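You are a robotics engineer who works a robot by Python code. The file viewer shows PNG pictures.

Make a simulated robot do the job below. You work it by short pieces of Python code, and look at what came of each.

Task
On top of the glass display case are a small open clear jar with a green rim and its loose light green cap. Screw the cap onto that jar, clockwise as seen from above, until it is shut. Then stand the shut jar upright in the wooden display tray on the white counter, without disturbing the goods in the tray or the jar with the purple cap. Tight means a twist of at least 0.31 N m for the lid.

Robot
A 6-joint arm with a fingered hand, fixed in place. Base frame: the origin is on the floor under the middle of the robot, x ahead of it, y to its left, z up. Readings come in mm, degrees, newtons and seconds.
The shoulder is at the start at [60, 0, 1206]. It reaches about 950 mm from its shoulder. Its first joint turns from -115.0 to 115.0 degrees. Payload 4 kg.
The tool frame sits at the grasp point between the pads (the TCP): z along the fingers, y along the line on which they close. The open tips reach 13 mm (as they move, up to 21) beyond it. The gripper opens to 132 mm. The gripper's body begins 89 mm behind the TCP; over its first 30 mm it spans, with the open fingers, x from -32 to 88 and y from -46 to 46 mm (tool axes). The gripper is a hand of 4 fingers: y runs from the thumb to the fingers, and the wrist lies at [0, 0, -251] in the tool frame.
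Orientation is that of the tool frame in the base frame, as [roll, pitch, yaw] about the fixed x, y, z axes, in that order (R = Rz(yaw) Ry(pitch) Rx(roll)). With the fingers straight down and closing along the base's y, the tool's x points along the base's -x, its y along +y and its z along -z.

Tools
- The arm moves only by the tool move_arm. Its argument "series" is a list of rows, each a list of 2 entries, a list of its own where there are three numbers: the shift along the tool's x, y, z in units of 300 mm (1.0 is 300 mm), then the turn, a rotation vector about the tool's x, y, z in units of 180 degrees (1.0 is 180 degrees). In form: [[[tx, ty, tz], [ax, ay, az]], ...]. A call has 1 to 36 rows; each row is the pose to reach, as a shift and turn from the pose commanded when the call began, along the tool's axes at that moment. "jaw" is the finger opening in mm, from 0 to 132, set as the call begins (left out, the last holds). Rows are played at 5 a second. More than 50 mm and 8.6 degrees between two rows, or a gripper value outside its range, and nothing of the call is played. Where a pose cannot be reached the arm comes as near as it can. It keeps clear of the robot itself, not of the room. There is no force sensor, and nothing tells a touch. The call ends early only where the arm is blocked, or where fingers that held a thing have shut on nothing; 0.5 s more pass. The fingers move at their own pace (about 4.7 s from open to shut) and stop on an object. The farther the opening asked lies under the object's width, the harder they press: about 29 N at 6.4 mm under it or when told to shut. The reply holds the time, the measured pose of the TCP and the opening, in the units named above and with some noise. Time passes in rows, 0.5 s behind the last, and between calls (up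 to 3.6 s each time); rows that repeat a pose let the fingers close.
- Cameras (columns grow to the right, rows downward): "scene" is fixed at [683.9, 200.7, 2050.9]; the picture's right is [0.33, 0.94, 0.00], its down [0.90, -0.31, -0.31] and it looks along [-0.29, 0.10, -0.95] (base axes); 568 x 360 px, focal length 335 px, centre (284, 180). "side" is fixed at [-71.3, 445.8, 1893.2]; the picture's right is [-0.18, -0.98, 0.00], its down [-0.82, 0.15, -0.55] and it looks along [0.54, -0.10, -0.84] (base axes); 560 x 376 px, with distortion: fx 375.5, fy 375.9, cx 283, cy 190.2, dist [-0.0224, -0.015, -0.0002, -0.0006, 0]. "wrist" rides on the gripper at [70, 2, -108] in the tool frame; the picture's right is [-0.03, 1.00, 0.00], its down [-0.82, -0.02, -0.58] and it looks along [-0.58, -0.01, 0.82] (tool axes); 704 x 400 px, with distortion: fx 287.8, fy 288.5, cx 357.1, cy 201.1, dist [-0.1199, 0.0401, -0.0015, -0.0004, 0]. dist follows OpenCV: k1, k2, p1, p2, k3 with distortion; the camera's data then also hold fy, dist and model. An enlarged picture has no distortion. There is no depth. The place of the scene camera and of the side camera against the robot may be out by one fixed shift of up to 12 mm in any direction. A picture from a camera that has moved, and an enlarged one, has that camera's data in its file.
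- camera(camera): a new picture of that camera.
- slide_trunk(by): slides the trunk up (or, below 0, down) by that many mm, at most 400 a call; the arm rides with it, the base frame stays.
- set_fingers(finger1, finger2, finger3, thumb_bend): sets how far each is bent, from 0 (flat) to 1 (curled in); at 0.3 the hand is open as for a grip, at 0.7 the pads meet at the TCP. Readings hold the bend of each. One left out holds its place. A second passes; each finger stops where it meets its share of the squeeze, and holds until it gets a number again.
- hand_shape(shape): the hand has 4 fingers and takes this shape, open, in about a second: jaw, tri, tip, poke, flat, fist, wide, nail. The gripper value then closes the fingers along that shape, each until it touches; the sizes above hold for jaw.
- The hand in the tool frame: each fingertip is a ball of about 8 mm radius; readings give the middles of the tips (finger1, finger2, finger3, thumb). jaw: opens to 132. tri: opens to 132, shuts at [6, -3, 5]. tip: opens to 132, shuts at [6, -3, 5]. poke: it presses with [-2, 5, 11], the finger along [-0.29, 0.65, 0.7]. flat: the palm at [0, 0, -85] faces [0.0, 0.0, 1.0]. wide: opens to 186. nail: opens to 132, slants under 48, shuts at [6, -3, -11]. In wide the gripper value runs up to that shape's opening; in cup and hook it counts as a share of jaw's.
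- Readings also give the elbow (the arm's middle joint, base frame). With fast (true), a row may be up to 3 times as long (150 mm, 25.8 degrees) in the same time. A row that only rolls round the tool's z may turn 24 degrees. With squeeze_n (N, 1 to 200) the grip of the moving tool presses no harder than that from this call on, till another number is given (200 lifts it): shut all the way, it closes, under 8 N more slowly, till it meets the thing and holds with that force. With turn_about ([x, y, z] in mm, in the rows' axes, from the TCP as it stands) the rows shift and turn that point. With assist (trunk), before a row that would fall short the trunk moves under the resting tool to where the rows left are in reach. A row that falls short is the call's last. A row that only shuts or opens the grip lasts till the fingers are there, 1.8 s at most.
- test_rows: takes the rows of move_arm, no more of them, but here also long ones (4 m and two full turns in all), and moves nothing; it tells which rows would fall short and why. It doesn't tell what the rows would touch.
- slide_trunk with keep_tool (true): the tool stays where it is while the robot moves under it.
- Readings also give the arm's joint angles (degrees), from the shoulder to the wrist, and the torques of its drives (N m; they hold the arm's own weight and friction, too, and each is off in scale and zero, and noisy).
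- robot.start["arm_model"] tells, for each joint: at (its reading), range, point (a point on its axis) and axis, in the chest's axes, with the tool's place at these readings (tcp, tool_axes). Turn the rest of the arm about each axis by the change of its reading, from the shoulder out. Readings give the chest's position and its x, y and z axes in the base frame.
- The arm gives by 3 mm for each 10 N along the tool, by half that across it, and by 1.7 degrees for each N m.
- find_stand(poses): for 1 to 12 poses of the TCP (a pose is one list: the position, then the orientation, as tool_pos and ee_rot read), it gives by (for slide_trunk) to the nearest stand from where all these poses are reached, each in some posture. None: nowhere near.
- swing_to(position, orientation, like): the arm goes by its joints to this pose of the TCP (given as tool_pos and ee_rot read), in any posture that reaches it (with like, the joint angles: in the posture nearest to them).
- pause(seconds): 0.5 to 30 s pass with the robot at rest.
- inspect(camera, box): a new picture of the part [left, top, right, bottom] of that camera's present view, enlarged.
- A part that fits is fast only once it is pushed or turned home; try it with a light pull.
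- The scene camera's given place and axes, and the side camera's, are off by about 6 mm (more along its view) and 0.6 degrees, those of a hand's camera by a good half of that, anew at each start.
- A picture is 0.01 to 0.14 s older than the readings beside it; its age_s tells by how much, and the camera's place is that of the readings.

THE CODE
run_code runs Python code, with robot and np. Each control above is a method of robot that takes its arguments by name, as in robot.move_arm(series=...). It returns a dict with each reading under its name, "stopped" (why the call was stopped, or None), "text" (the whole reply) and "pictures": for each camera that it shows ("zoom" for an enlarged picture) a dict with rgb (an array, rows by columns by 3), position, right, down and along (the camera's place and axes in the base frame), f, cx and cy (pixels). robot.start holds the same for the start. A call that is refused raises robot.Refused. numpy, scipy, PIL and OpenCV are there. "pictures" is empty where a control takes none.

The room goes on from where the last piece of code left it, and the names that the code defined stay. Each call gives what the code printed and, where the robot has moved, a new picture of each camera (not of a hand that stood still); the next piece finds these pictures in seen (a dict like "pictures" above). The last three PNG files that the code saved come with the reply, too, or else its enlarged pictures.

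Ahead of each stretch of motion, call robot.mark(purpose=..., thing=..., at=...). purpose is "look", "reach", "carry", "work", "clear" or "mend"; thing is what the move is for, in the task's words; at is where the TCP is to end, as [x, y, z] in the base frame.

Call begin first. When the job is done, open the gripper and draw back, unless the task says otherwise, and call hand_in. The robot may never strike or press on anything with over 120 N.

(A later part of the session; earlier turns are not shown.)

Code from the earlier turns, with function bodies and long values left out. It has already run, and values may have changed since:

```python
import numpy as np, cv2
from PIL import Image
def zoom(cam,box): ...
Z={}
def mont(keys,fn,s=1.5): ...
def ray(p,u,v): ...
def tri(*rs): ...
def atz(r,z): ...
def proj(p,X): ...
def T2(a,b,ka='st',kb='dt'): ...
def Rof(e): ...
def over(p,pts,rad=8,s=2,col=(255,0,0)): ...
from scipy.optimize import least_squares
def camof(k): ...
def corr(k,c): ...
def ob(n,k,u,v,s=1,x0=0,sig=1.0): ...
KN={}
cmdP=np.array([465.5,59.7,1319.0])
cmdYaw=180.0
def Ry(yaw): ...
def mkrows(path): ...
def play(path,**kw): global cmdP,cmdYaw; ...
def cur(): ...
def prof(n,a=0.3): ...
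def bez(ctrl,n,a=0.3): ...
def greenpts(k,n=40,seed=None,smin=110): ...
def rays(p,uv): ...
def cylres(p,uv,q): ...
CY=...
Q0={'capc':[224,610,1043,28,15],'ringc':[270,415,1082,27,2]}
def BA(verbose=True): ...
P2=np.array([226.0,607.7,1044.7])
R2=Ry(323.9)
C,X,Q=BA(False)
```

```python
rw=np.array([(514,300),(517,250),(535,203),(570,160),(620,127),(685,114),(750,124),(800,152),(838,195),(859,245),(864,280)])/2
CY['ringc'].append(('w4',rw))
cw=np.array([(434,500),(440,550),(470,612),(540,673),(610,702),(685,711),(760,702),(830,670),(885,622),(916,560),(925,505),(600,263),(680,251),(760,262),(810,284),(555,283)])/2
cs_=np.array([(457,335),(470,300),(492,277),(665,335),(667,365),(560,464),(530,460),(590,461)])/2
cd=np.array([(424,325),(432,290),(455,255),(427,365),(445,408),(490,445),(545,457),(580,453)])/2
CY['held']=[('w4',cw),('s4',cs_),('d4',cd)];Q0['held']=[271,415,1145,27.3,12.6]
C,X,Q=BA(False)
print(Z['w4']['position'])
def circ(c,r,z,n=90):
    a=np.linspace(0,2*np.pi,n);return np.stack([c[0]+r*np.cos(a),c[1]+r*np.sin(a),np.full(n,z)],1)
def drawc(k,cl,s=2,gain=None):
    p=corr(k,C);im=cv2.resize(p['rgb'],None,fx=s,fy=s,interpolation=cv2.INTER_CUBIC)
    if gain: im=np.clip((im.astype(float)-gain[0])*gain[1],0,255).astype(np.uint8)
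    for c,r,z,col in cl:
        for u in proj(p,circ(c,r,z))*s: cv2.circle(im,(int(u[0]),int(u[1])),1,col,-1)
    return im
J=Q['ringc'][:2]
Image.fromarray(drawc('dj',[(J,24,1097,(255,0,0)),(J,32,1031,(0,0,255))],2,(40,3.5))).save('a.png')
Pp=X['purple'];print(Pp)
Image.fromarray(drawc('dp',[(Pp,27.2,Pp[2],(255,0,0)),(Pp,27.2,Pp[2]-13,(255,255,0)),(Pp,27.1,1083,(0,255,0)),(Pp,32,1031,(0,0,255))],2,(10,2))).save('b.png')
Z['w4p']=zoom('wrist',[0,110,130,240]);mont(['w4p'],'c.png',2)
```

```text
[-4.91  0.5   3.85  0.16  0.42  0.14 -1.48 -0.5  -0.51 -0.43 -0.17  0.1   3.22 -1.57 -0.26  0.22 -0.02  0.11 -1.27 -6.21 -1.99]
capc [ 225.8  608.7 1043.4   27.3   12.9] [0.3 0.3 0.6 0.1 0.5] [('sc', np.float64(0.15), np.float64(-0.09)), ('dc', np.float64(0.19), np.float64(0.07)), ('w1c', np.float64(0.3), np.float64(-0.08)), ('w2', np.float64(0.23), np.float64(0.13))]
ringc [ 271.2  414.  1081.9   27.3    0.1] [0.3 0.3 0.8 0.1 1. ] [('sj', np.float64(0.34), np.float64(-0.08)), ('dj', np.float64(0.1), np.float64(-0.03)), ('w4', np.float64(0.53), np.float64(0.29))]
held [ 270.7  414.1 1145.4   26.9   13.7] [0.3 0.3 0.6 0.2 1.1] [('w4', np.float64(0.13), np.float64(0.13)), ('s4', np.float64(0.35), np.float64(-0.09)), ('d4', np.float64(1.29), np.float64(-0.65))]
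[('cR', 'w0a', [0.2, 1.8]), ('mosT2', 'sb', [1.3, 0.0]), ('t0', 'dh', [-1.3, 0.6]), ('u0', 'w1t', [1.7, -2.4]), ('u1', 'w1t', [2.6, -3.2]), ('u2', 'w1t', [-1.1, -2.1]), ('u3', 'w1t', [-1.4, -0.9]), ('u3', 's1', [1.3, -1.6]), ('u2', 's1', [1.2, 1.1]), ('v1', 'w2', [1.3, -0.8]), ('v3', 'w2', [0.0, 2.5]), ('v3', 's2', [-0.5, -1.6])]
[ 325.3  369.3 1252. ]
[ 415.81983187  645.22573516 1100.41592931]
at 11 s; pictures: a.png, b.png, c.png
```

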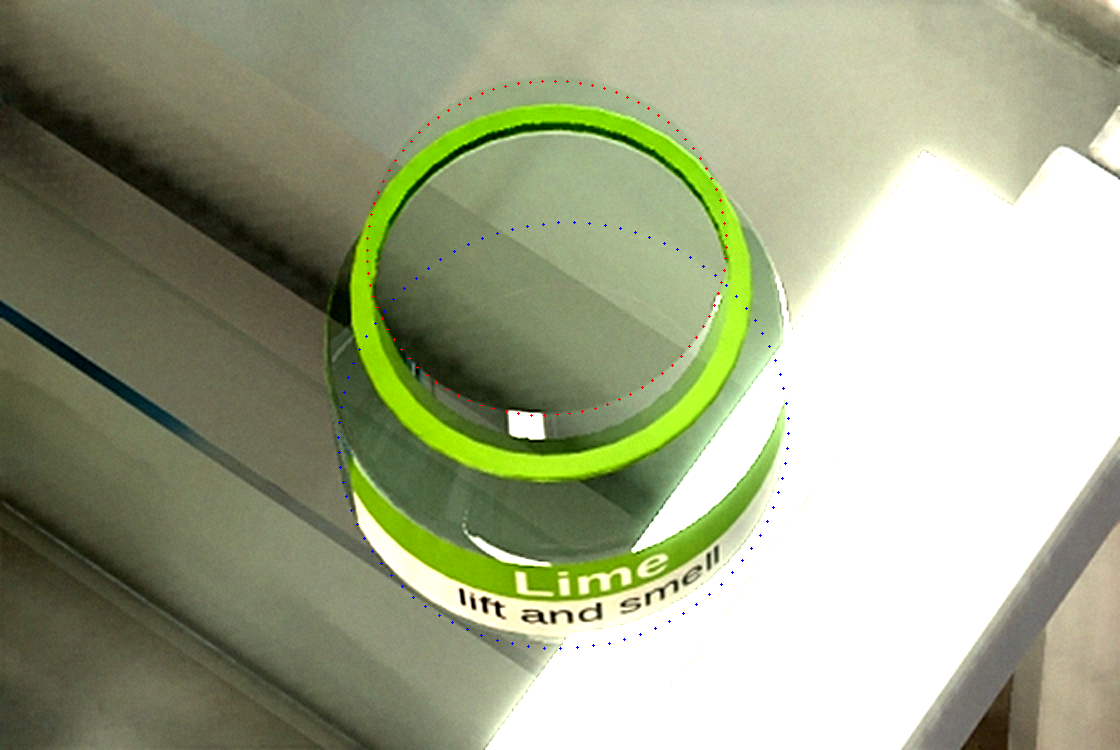

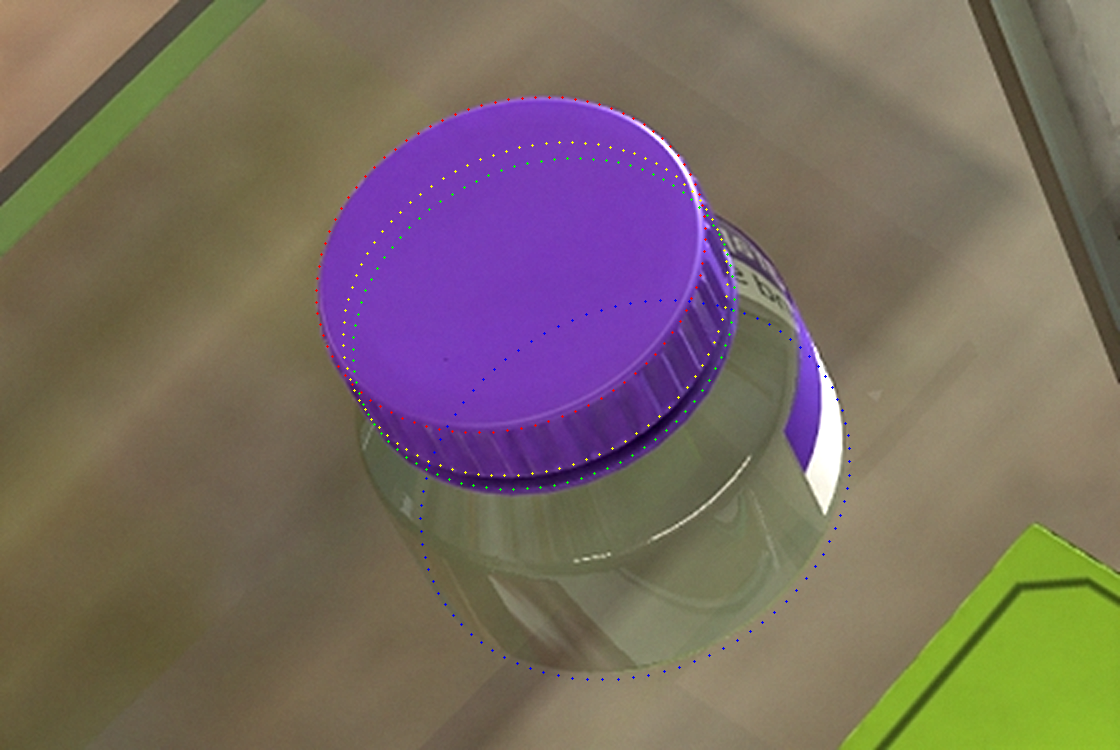

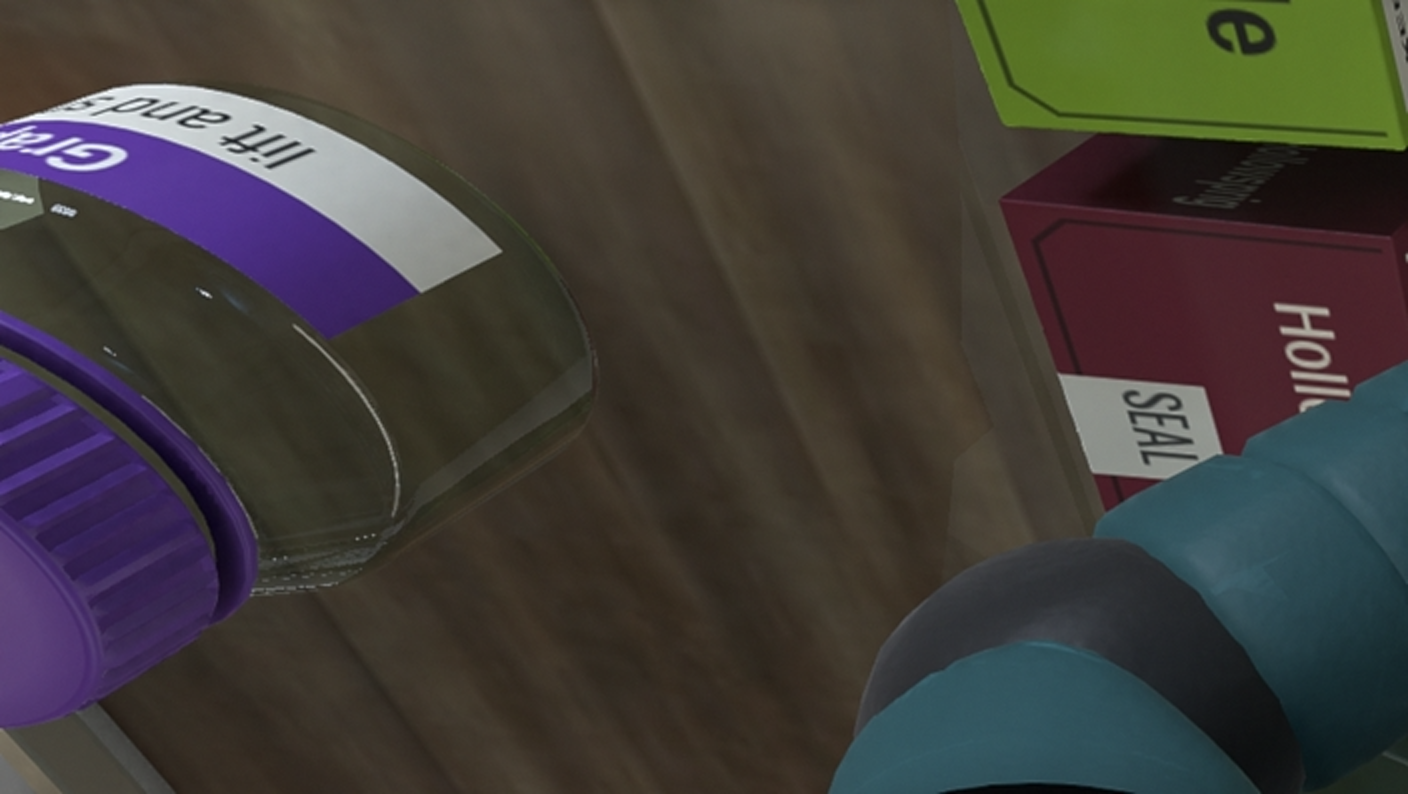

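```python
CY['held'][2]=('d4',np.delete(cd,2,0))
print([cylres(corr(k,C),uv,Q['held']).round(1) for k,uv in CY['held']])
C,X,Q=BA(False)
print([cylres(corr(k,C),uv,Q['held']).round(1) for k,uv in CY['held']])
print([cylres(corr(k,C),uv,Q['ringc']).round(1) for k,uv in CY['ringc']])
# wrist only
p=corr('w4',C)
a=least_squares(lambda q:cylres(p,rw,[*q,27.1,0.6]),[271,415,1083]).x
b=least_squares(lambda q:cylres(p,cw,[*q,27.3,12.7]),[271,415,1145]).x
a2=least_squares(lambda q:cylres(p,rw,[*q,1081.5,27.1,0.6]),[271,415]).x
print(a,a2,b)
```

```text
[array([ 0.1,  0.1,  0.2,  0. ,  0. , -0. ,  0.2,  0. ,  0.1, -0.1,  0.1,  0.2,  0.2,  0.4,  0.4,  0.2]), array([-0. , -0.2, -0.4,  0.2,  0.7, -0.4, -0.4, -0.1]), array([-0.5, -1.8,  0.2,  0.6,  0.4, -0.1, -0.5])]
[-4.59  0.62  3.55  0.16  0.43  0.13 -1.24 -0.2  -0.65 -0.4  -0.2   0.11  3.19 -1.6  -0.29  0.2  -0.01  0.11 -1.56 -6.52 -2.2 ]
capc [ 225.8  608.8 1043.4   27.3   12.9] [0.3 0.3 0.6 0.1 0.5] [('sc', np.float64(0.15), np.float64(-0.09)), ('dc', np.float64(0.19), np.float64(0.06)), ('w1c', np.float64(0.3), np.float64(-0.07)), ('w2', np.float64(0.23), np.float64(0.14))]
ringc [ 271.2  414.  1081.8   27.3    0.2] [0.2 0.3 0.8 0.1 1. ] [('sj', np.float64(0.35), np.float64(-0.08)), ('dj', np.float64(0.1), np.float64(-0.03)), ('w4', np.float64(0.5), np.float64(0.29))]
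held [ 270.7  414.1 1145.4   27.    13.7] [0.3 0.3 0.6 0.2 1.1] [('w4', np.float64(0.13), np.float64(0.1)), ('s4', np.float64(0.31), np.float64(-0.12)), ('d4', np.float64(0.81), np.float64(-0.28))]
[('cR', 'w0a', [0.2, 1.8]), ('mosT2', 'sb', [1.3, 0.0]), ('t0', 'dh', [-1.4, 0.5]), ('t1', 'sh', [1.0, -1.2]), ('u0', 'w1t', [1.7, -2.4]), ('u1', 'w1t', [2.6, -3.2]), ('u2', 'w1t', [-1.0, -2.1]), ('u3', 'w1t', [-1.4, -0.9]), ('u3', 's1', [1.3, -1.6]), ('u2', 's1', [1.2, 1.1]), ('v1', 'w2', [1.3, -0.8]), ('v3', 'w2', [0.1, 2.5]), ('v3', 's2', [-0.5, -1.6])]
[array([ 0. ,  0.1,  0.1, -0.1, -0. , -0. ,  0.2,  0. ,  0.1, -0.1,  0.1,  0.2,  0.1,  0.3,  0.4,  0.1]), array([-0. , -0.2, -0.4,  0.1,  0.6, -0.4, -0.4, -0.1]), array([-0.6, -2. ,  0.1,  0.5,  0.5, -0. , -0.4])]
[array([-0.3, -0.5, -0.1, -0. , -0.3, -0.1,  0.1,  0.5,  0.6,  0.1, -0.3, -0.6]), array([ 0.2,  0. , -0.1, -0. , -0. , -0. ,  0.1,  0.1, -0. ,  0.3,  0. , -0.1,  0.1,  0.1,  0. , -0.1, -0.1, -0.1, -0.1, -0.2, -0. ,  0.1, -0. ,  0. , -0.1,
        0. , -0. , -0.1, -0.2, -0.2, -0.1, -0.2, -0. , -0. , -0. , -0. , -0.1, -0.1, -0.1, -0.1]), array([-0.5, -0.5, -0.3, -0.1,  0.5,  0.7,  0.9,  0.9,  0.7,  0.4,  0.4])]
[ 271.37836462  413.1472679  1081.85545528] [271.32565598 413.2011789 ] [ 270.69514094  414.07987396 1144.9442232 ]
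at 11 s; pictures: none, as the robot has not moved
```

```python
robot.mark(purpose='carry',thing='light green cap',at=[271,414,1102])
r=play([[271.3,414.2,z,322] for z in (1140,1130,1120,1112,1107,1104,1102)])
def look(n):
    Z['w%d'%n]=zoom('wrist',[240,70,460,260])
    Z['s%d'%n]=zoom('scene',[278,110,336,160])
    Z['d%d'%n]=zoom('side',[234,226,304,284])
    mont(['w%d'%n],'a.png',2);mont(['s%d'%n,'d%d'%n],'b.png',1.6)
look(5)
```

```text
cmd [ 271.3  414.2 1102. ] 322.0 stopped None
  t 13.0
  tool_pos [272.1, 414.7, 1104.0]
  ee_rot [179.7, 0.1, -37.9]
  grip_width 36.8
  bend [0.6, 0.59, 0.6, 0.59]
  fingertips [[17.7, 25.9, 4.2], [-18.1, 26.0, 3.4], [-17.9, -26.0, 4.2], [18.8, -23.7, 3.1]]
  joint angles [-62.9, 28.8, 0.0, 103.9, 0.2, 47.6, -169.3]
  joint torques [-0.38, -17.28, 0.03, -4.85, 0.04, -0.01, -0.08]
  chest position [0.3, 0.8, 1206.1]
at 13 s; pictures: scene, wrist, side, a.png, b.png
```

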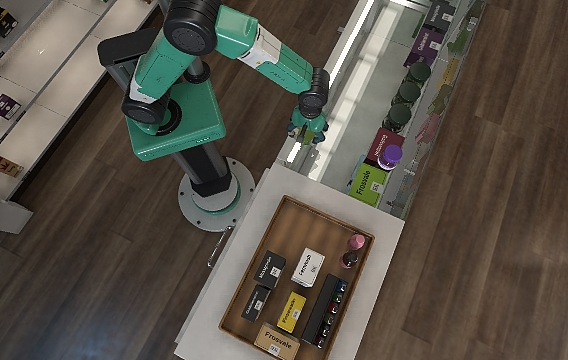

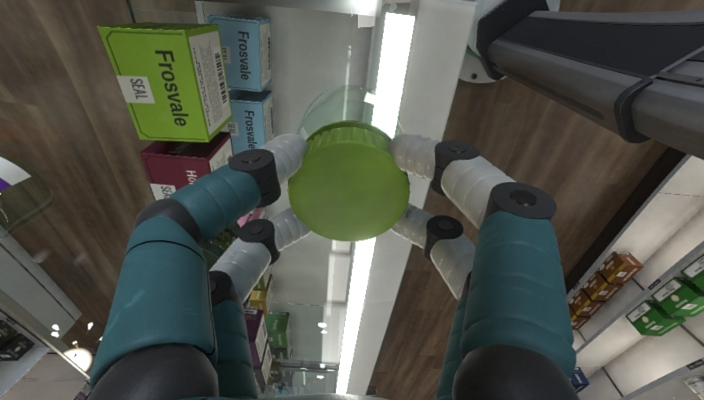

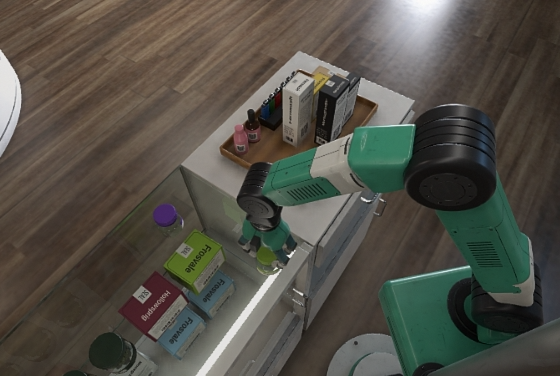

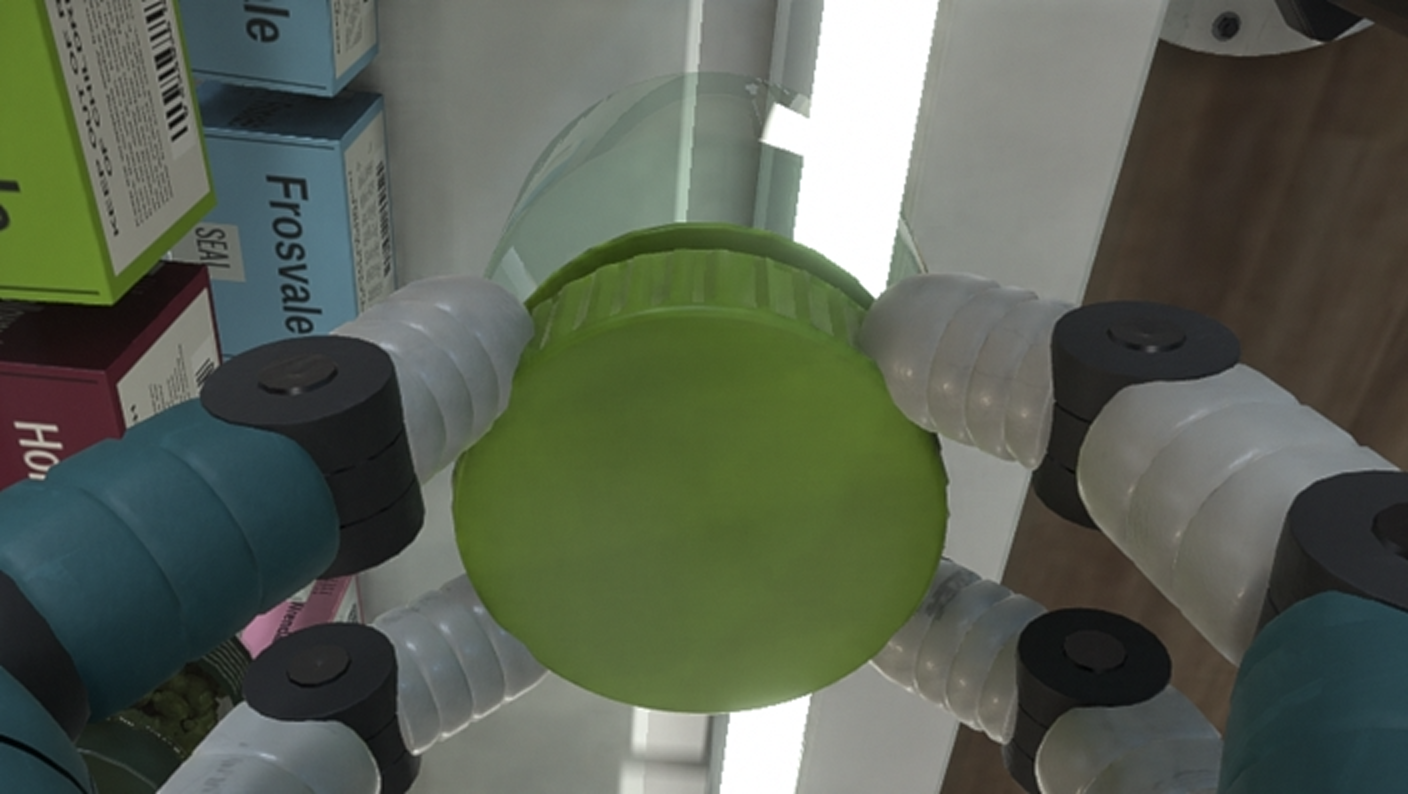

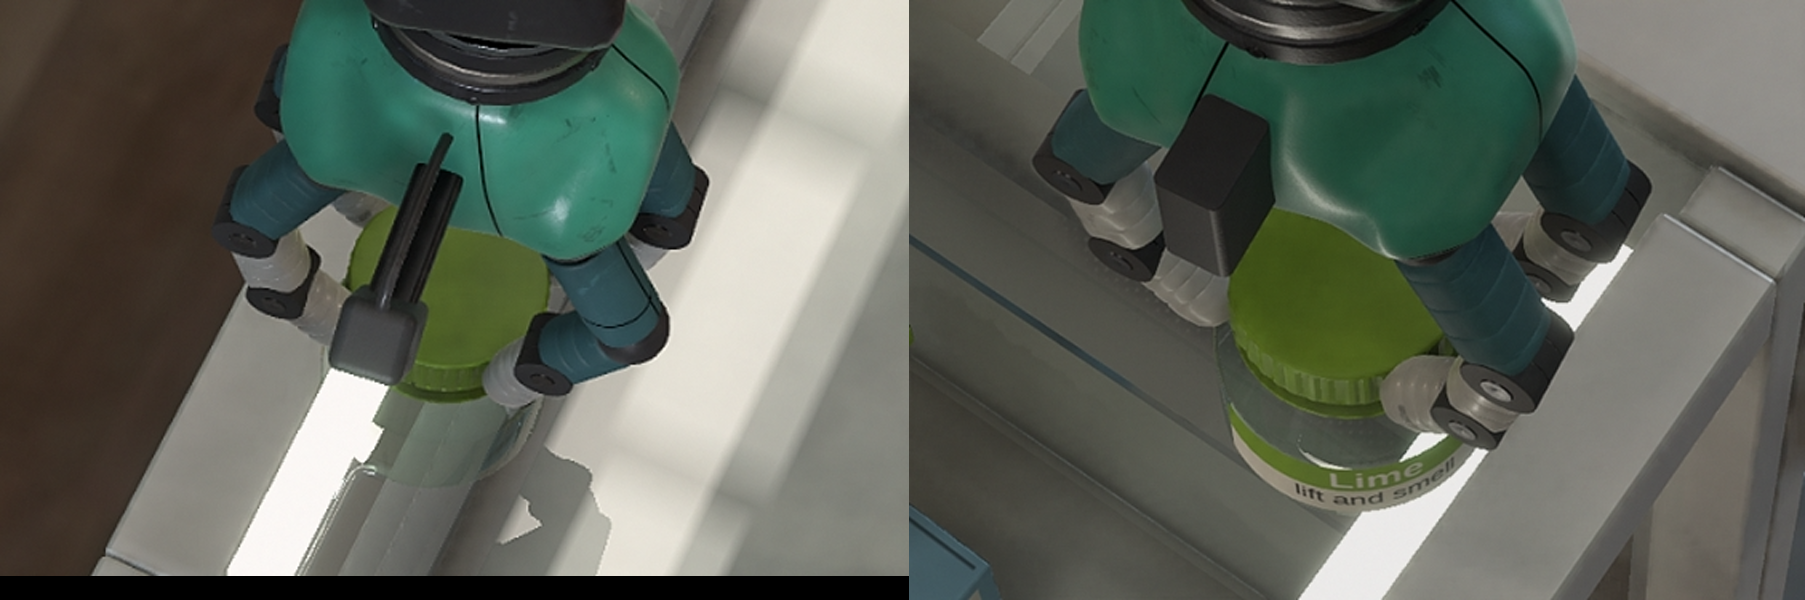

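```python
robot.mark(purpose='work',thing='light green cap',at=[271,414,1101])
e=np.array([-0.5,0,0]);AX=cmdP+Ry(cmdYaw)@e
def scr(yaw,z):
    p=AX-Ry(yaw)@e;return [p[0],p[1],z,yaw]
path=[scr(322,1100),scr(320,1098.5)]+[scr(320-8.4*i,1098.5-1.2*i/14) for i in range(1,15)]
r=play(path)
look(6)
```

```text
cmd [ 270.4  414.3 1097.3] 202.4 stopped None
  t 16.7
  tool_pos [269.9, 415.3, 1099.4]
  ee_rot [179.8, 0.3, -157.5]
  grip_width 37.1
  bend [0.6, 0.59, 0.6, 0.59]
  fingertips [[17.7, 25.9, 4.2], [-18.1, 26.0, 3.4], [-18.1, -25.1, 3.8], [18.8, -23.7, 3.1]]
  joint angles [-63.1, 28.7, 0.0, 104.5, -0.1, 46.5, -49.4]
  joint torques [-0.29, -14.12, -0.06, -3.05, -0.06, 0.24, 0.04]
  chest position [0.1, 0.5, 1206.1]
at 17 s; pictures: scene, wrist, side, a.png, b.png
```

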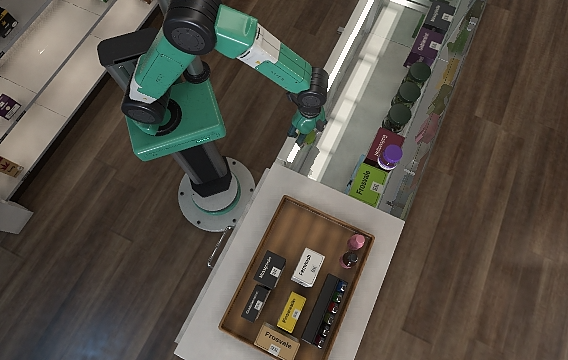

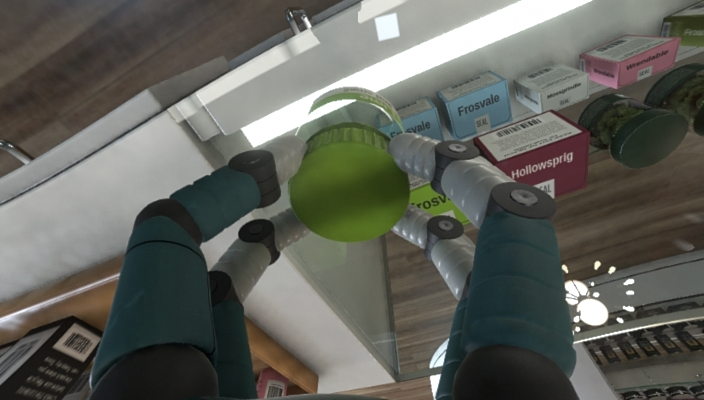

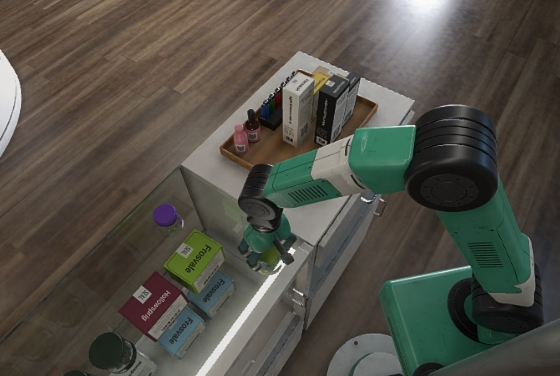

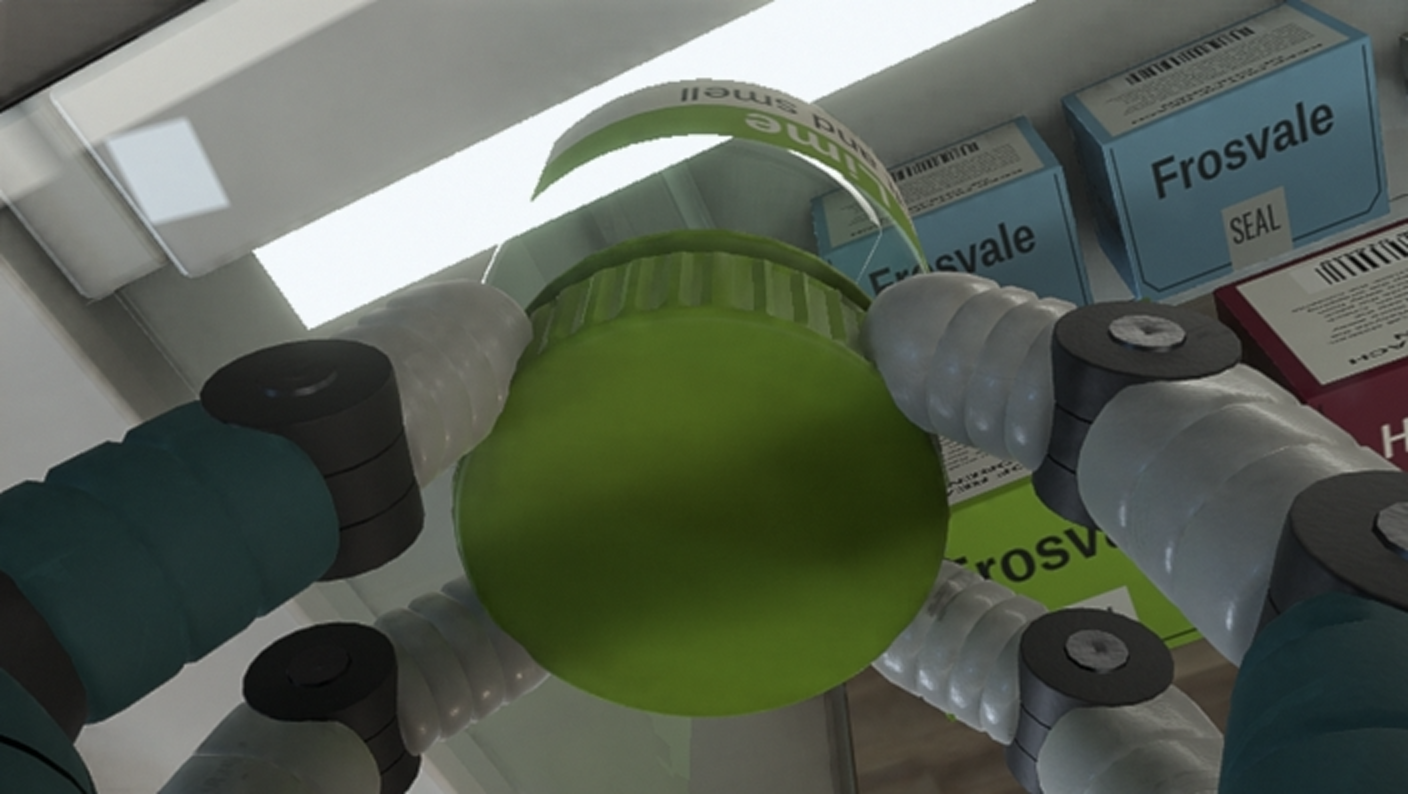

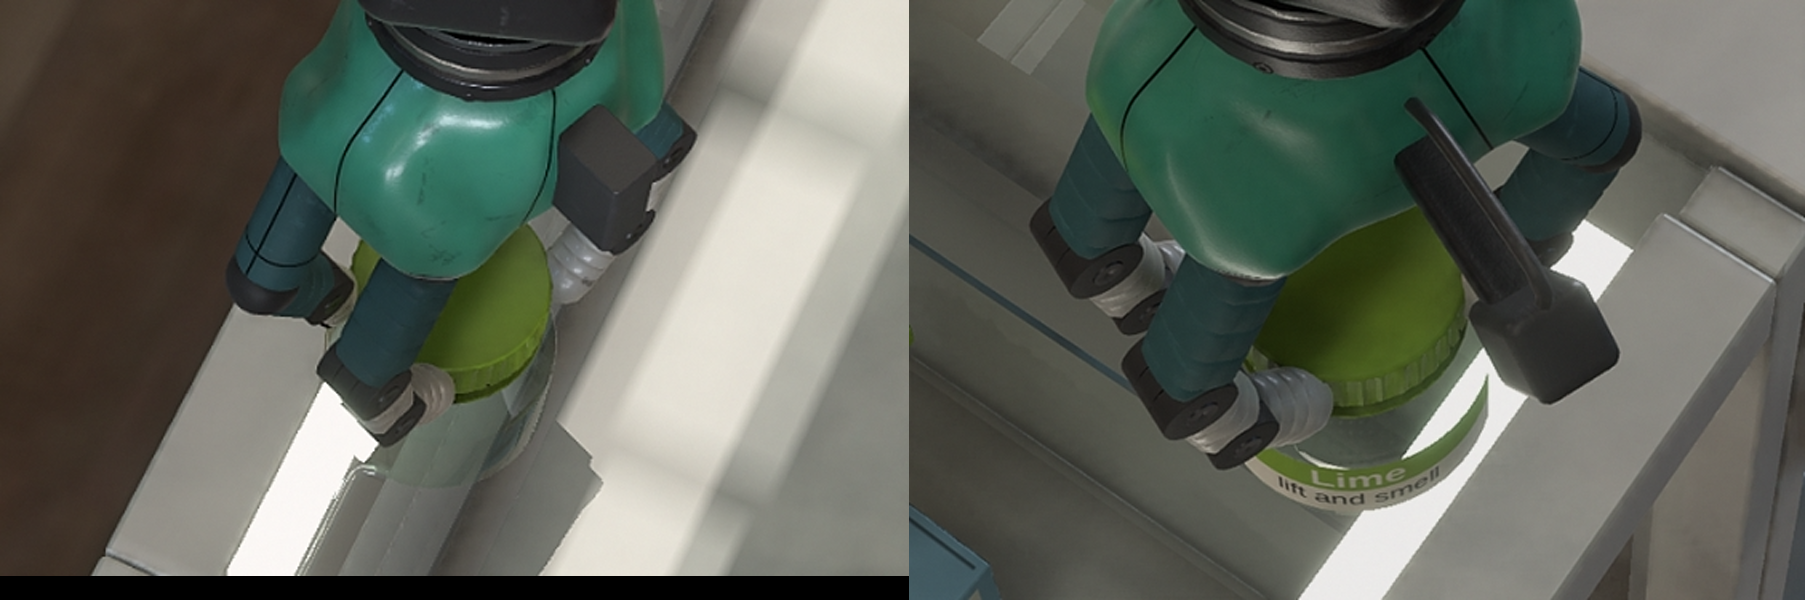

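```python
y0=cmdYaw
path=[scr(y0-8.4*i,np.interp(i,[0,3,16],[1097.3,1094,1092.3])) for i in range(1,17)]
r=play(path)
look(7)
```

```text
cmd [ 271.1  415.  1092.3] 68.0 stopped None
  t 20.5
  tool_pos [271.0, 416.0, 1099.1]
  ee_rot [179.9, -0.2, 68.0]
  grip_width 37.5
  bend [0.6, 0.59, 0.6, 0.59]
  fingertips [[17.7, 25.9, 4.2], [-18.1, 26.0, 3.4], [-18.1, -25.1, 3.8], [18.8, -23.7, 3.1]]
  joint angles [-63.1, 29.1, 0.0, 104.2, -0.3, 46.5, 85.3]
  joint torques [-0.34, -10.61, 0.0, -1.2, 0.13, 0.05, 0.01]
  chest position [-0.9, 0.1, 1207.4]
at 20 s; pictures: scene, wrist, side, a.png, b.png
```

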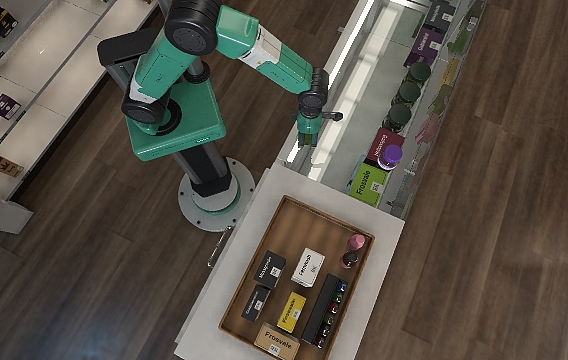

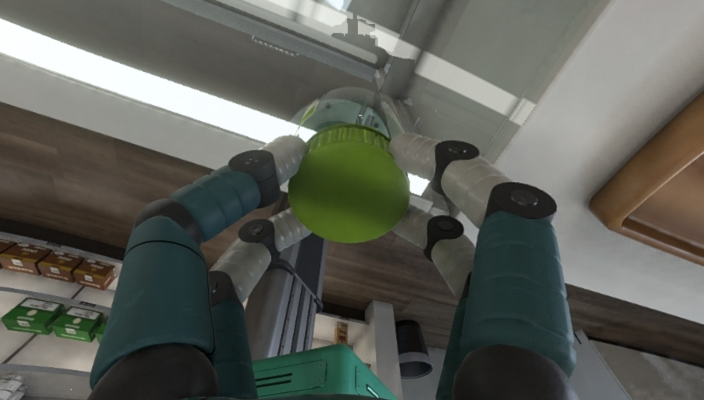

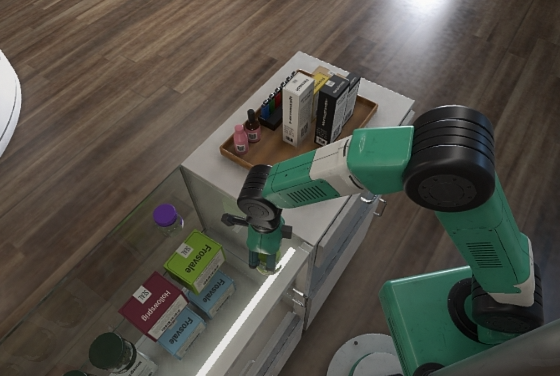

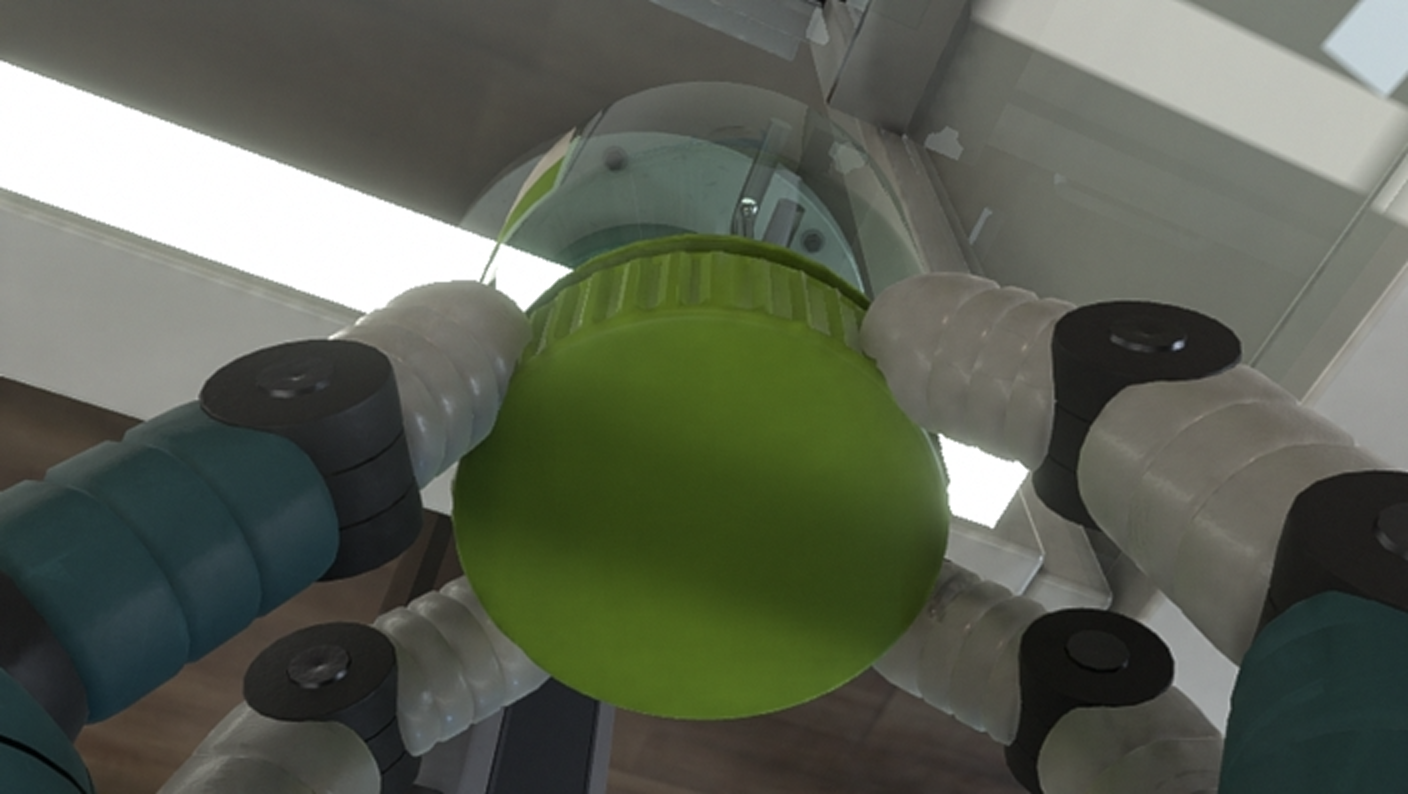

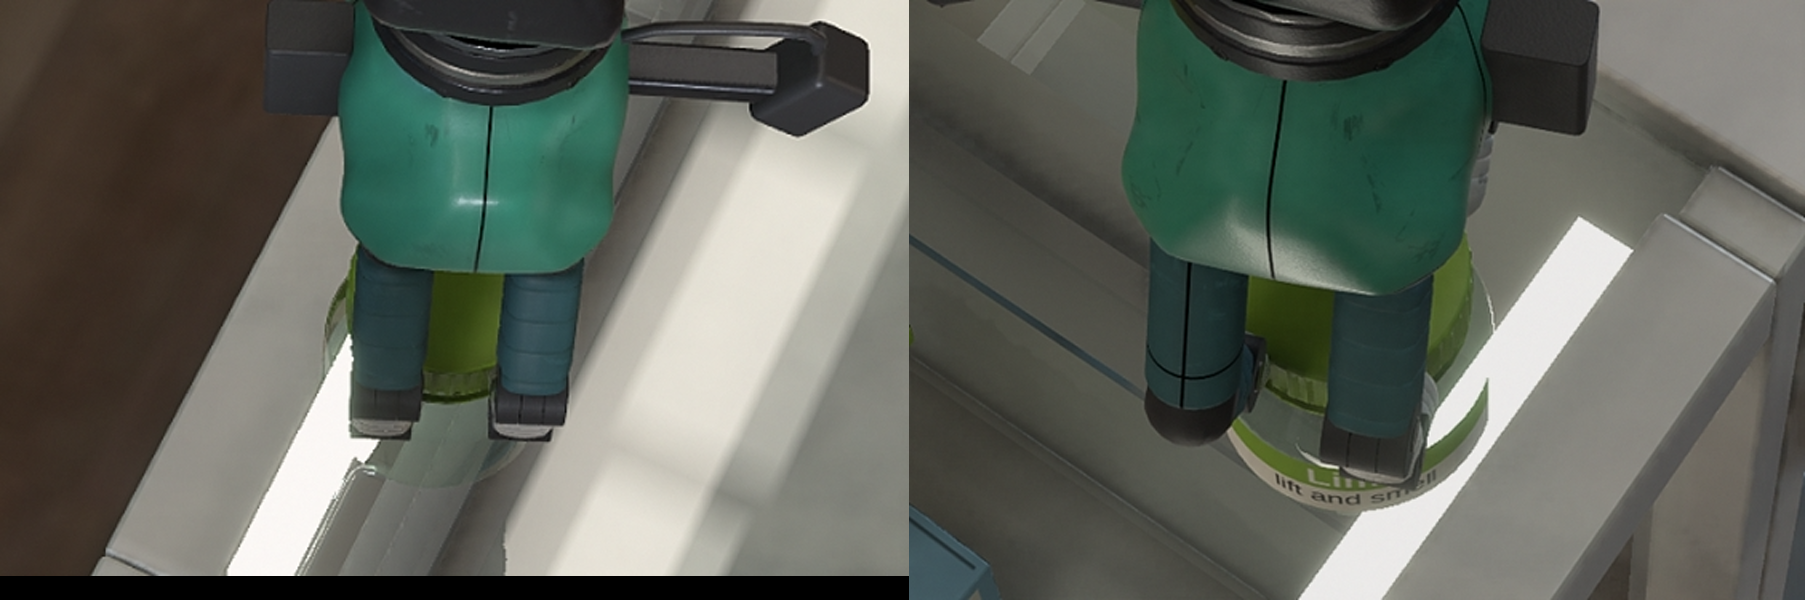

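```python
y0=cmdYaw
path=[scr(y0-d,z) for d,z in ((4,1089.5),(10,1087.3),(18,1086.7),(26,1086.5),(34,1086.4),(42,1086.3),(48,1086.2))]
r=play(path)
look(8)
```

```text
cmd [ 271.4  414.7 1086.2] 20.0 stopped None
  t 22.3
  tool_pos [272.6, 416.0, 1099.1]
  ee_rot [-179.8, -0.3, 20.4]
  grip_width 37.6
  bend [0.61, 0.6, 0.6, 0.59]
  fingertips [[17.7, 25.9, 4.2], [-18.1, 26.0, 3.4], [-18.1, -25.1, 3.8], [19.8, -23.5, 4.0]]
  joint angles [-62.9, 29.3, 0.0, 104.1, 0.0, 46.3, 132.5]
  joint torques [-0.53, -4.41, -0.06, 1.54, 0.38, -0.05, 0.2]
  chest position [-1.7, -1.8, 1207.1]
at 22 s; pictures: scene, wrist, side, a.png, b.png
```

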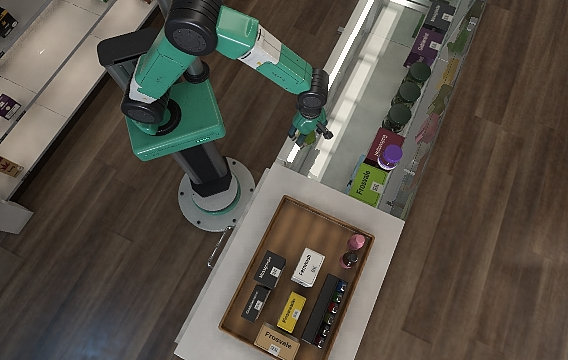

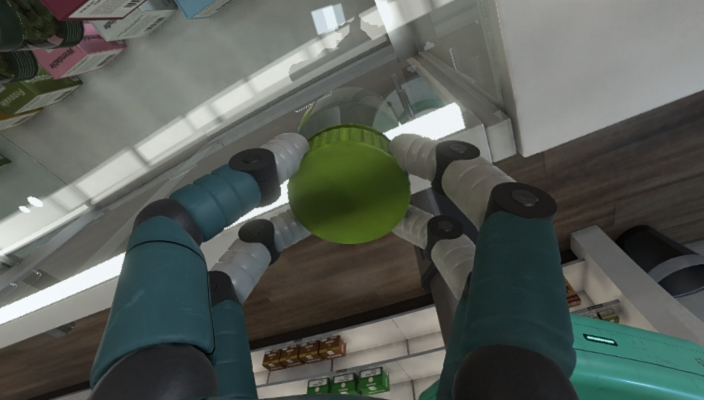

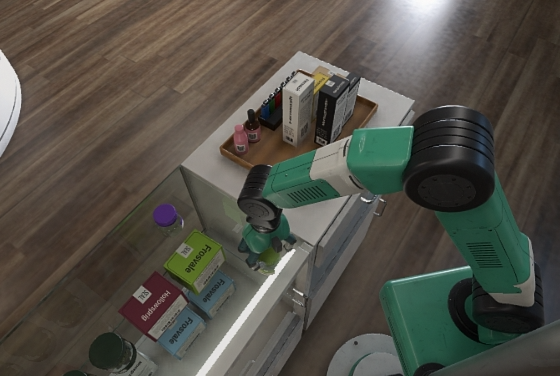

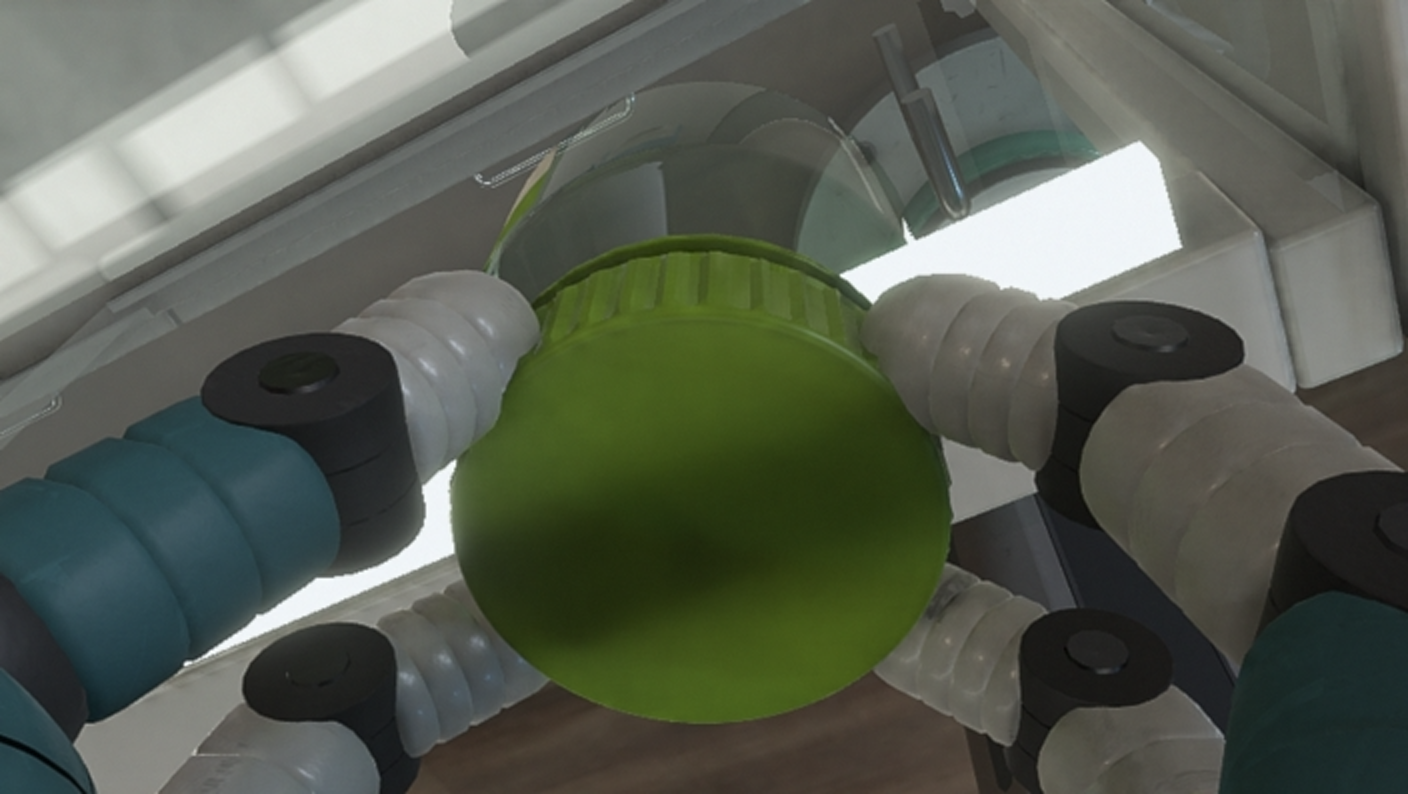

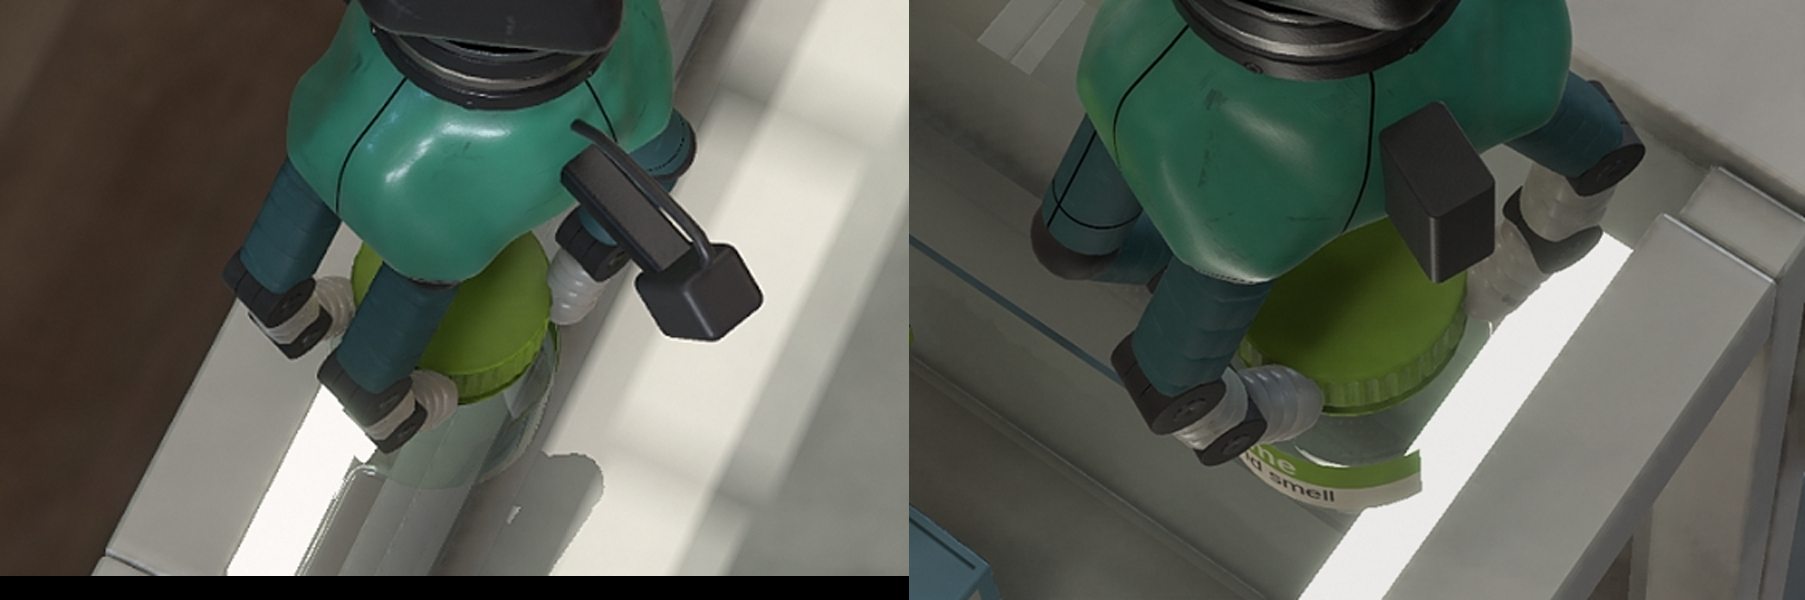

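```python
Z['d8l']=zoom('side',[246,246,292,280]);Z['w8l']=zoom('wrist',[290,76,410,150])
y0=cmdYaw
path=[scr(y0-d,z) for d,z in ((0,1082),(0.5,1078.5),(3,1078),(8,1078),(14,1078),(20,1078))]
r=play(path)
look(9)
Z['d9l']=zoom('side',[246,246,292,280]);Z['w9l']=zoom('wrist',[290,76,410,150])
mont(['w8l','w9l'],'c.png',1.3)
```

```text
cmd [ 271.4  414.5 1078. ] -0.0 stopped None
  t 23.8
  tool_pos [273.1, 414.7, 1096.7]
  ee_rot [-179.1, -0.3, 1.0]
  grip_width 38.4
  bend [0.61, 0.6, 0.6, 0.59]
  fingertips [[17.5, 24.0, 3.2], [-18.0, 24.8, 3.1], [-17.4, -25.4, 3.0], [19.8, -23.5, 4.0]]
  joint angles [-62.9, 29.3, 0.0, 104.6, 0.1, 45.3, 151.9]
  joint torques [-0.23, 3.33, 0.13, 5.31, 0.43, -0.24, 0.24]
  chest position [-1.5, -1.3, 1207.5]
at 24 s; pictures: scene, wrist, side, a.png, b.png, c.png
```

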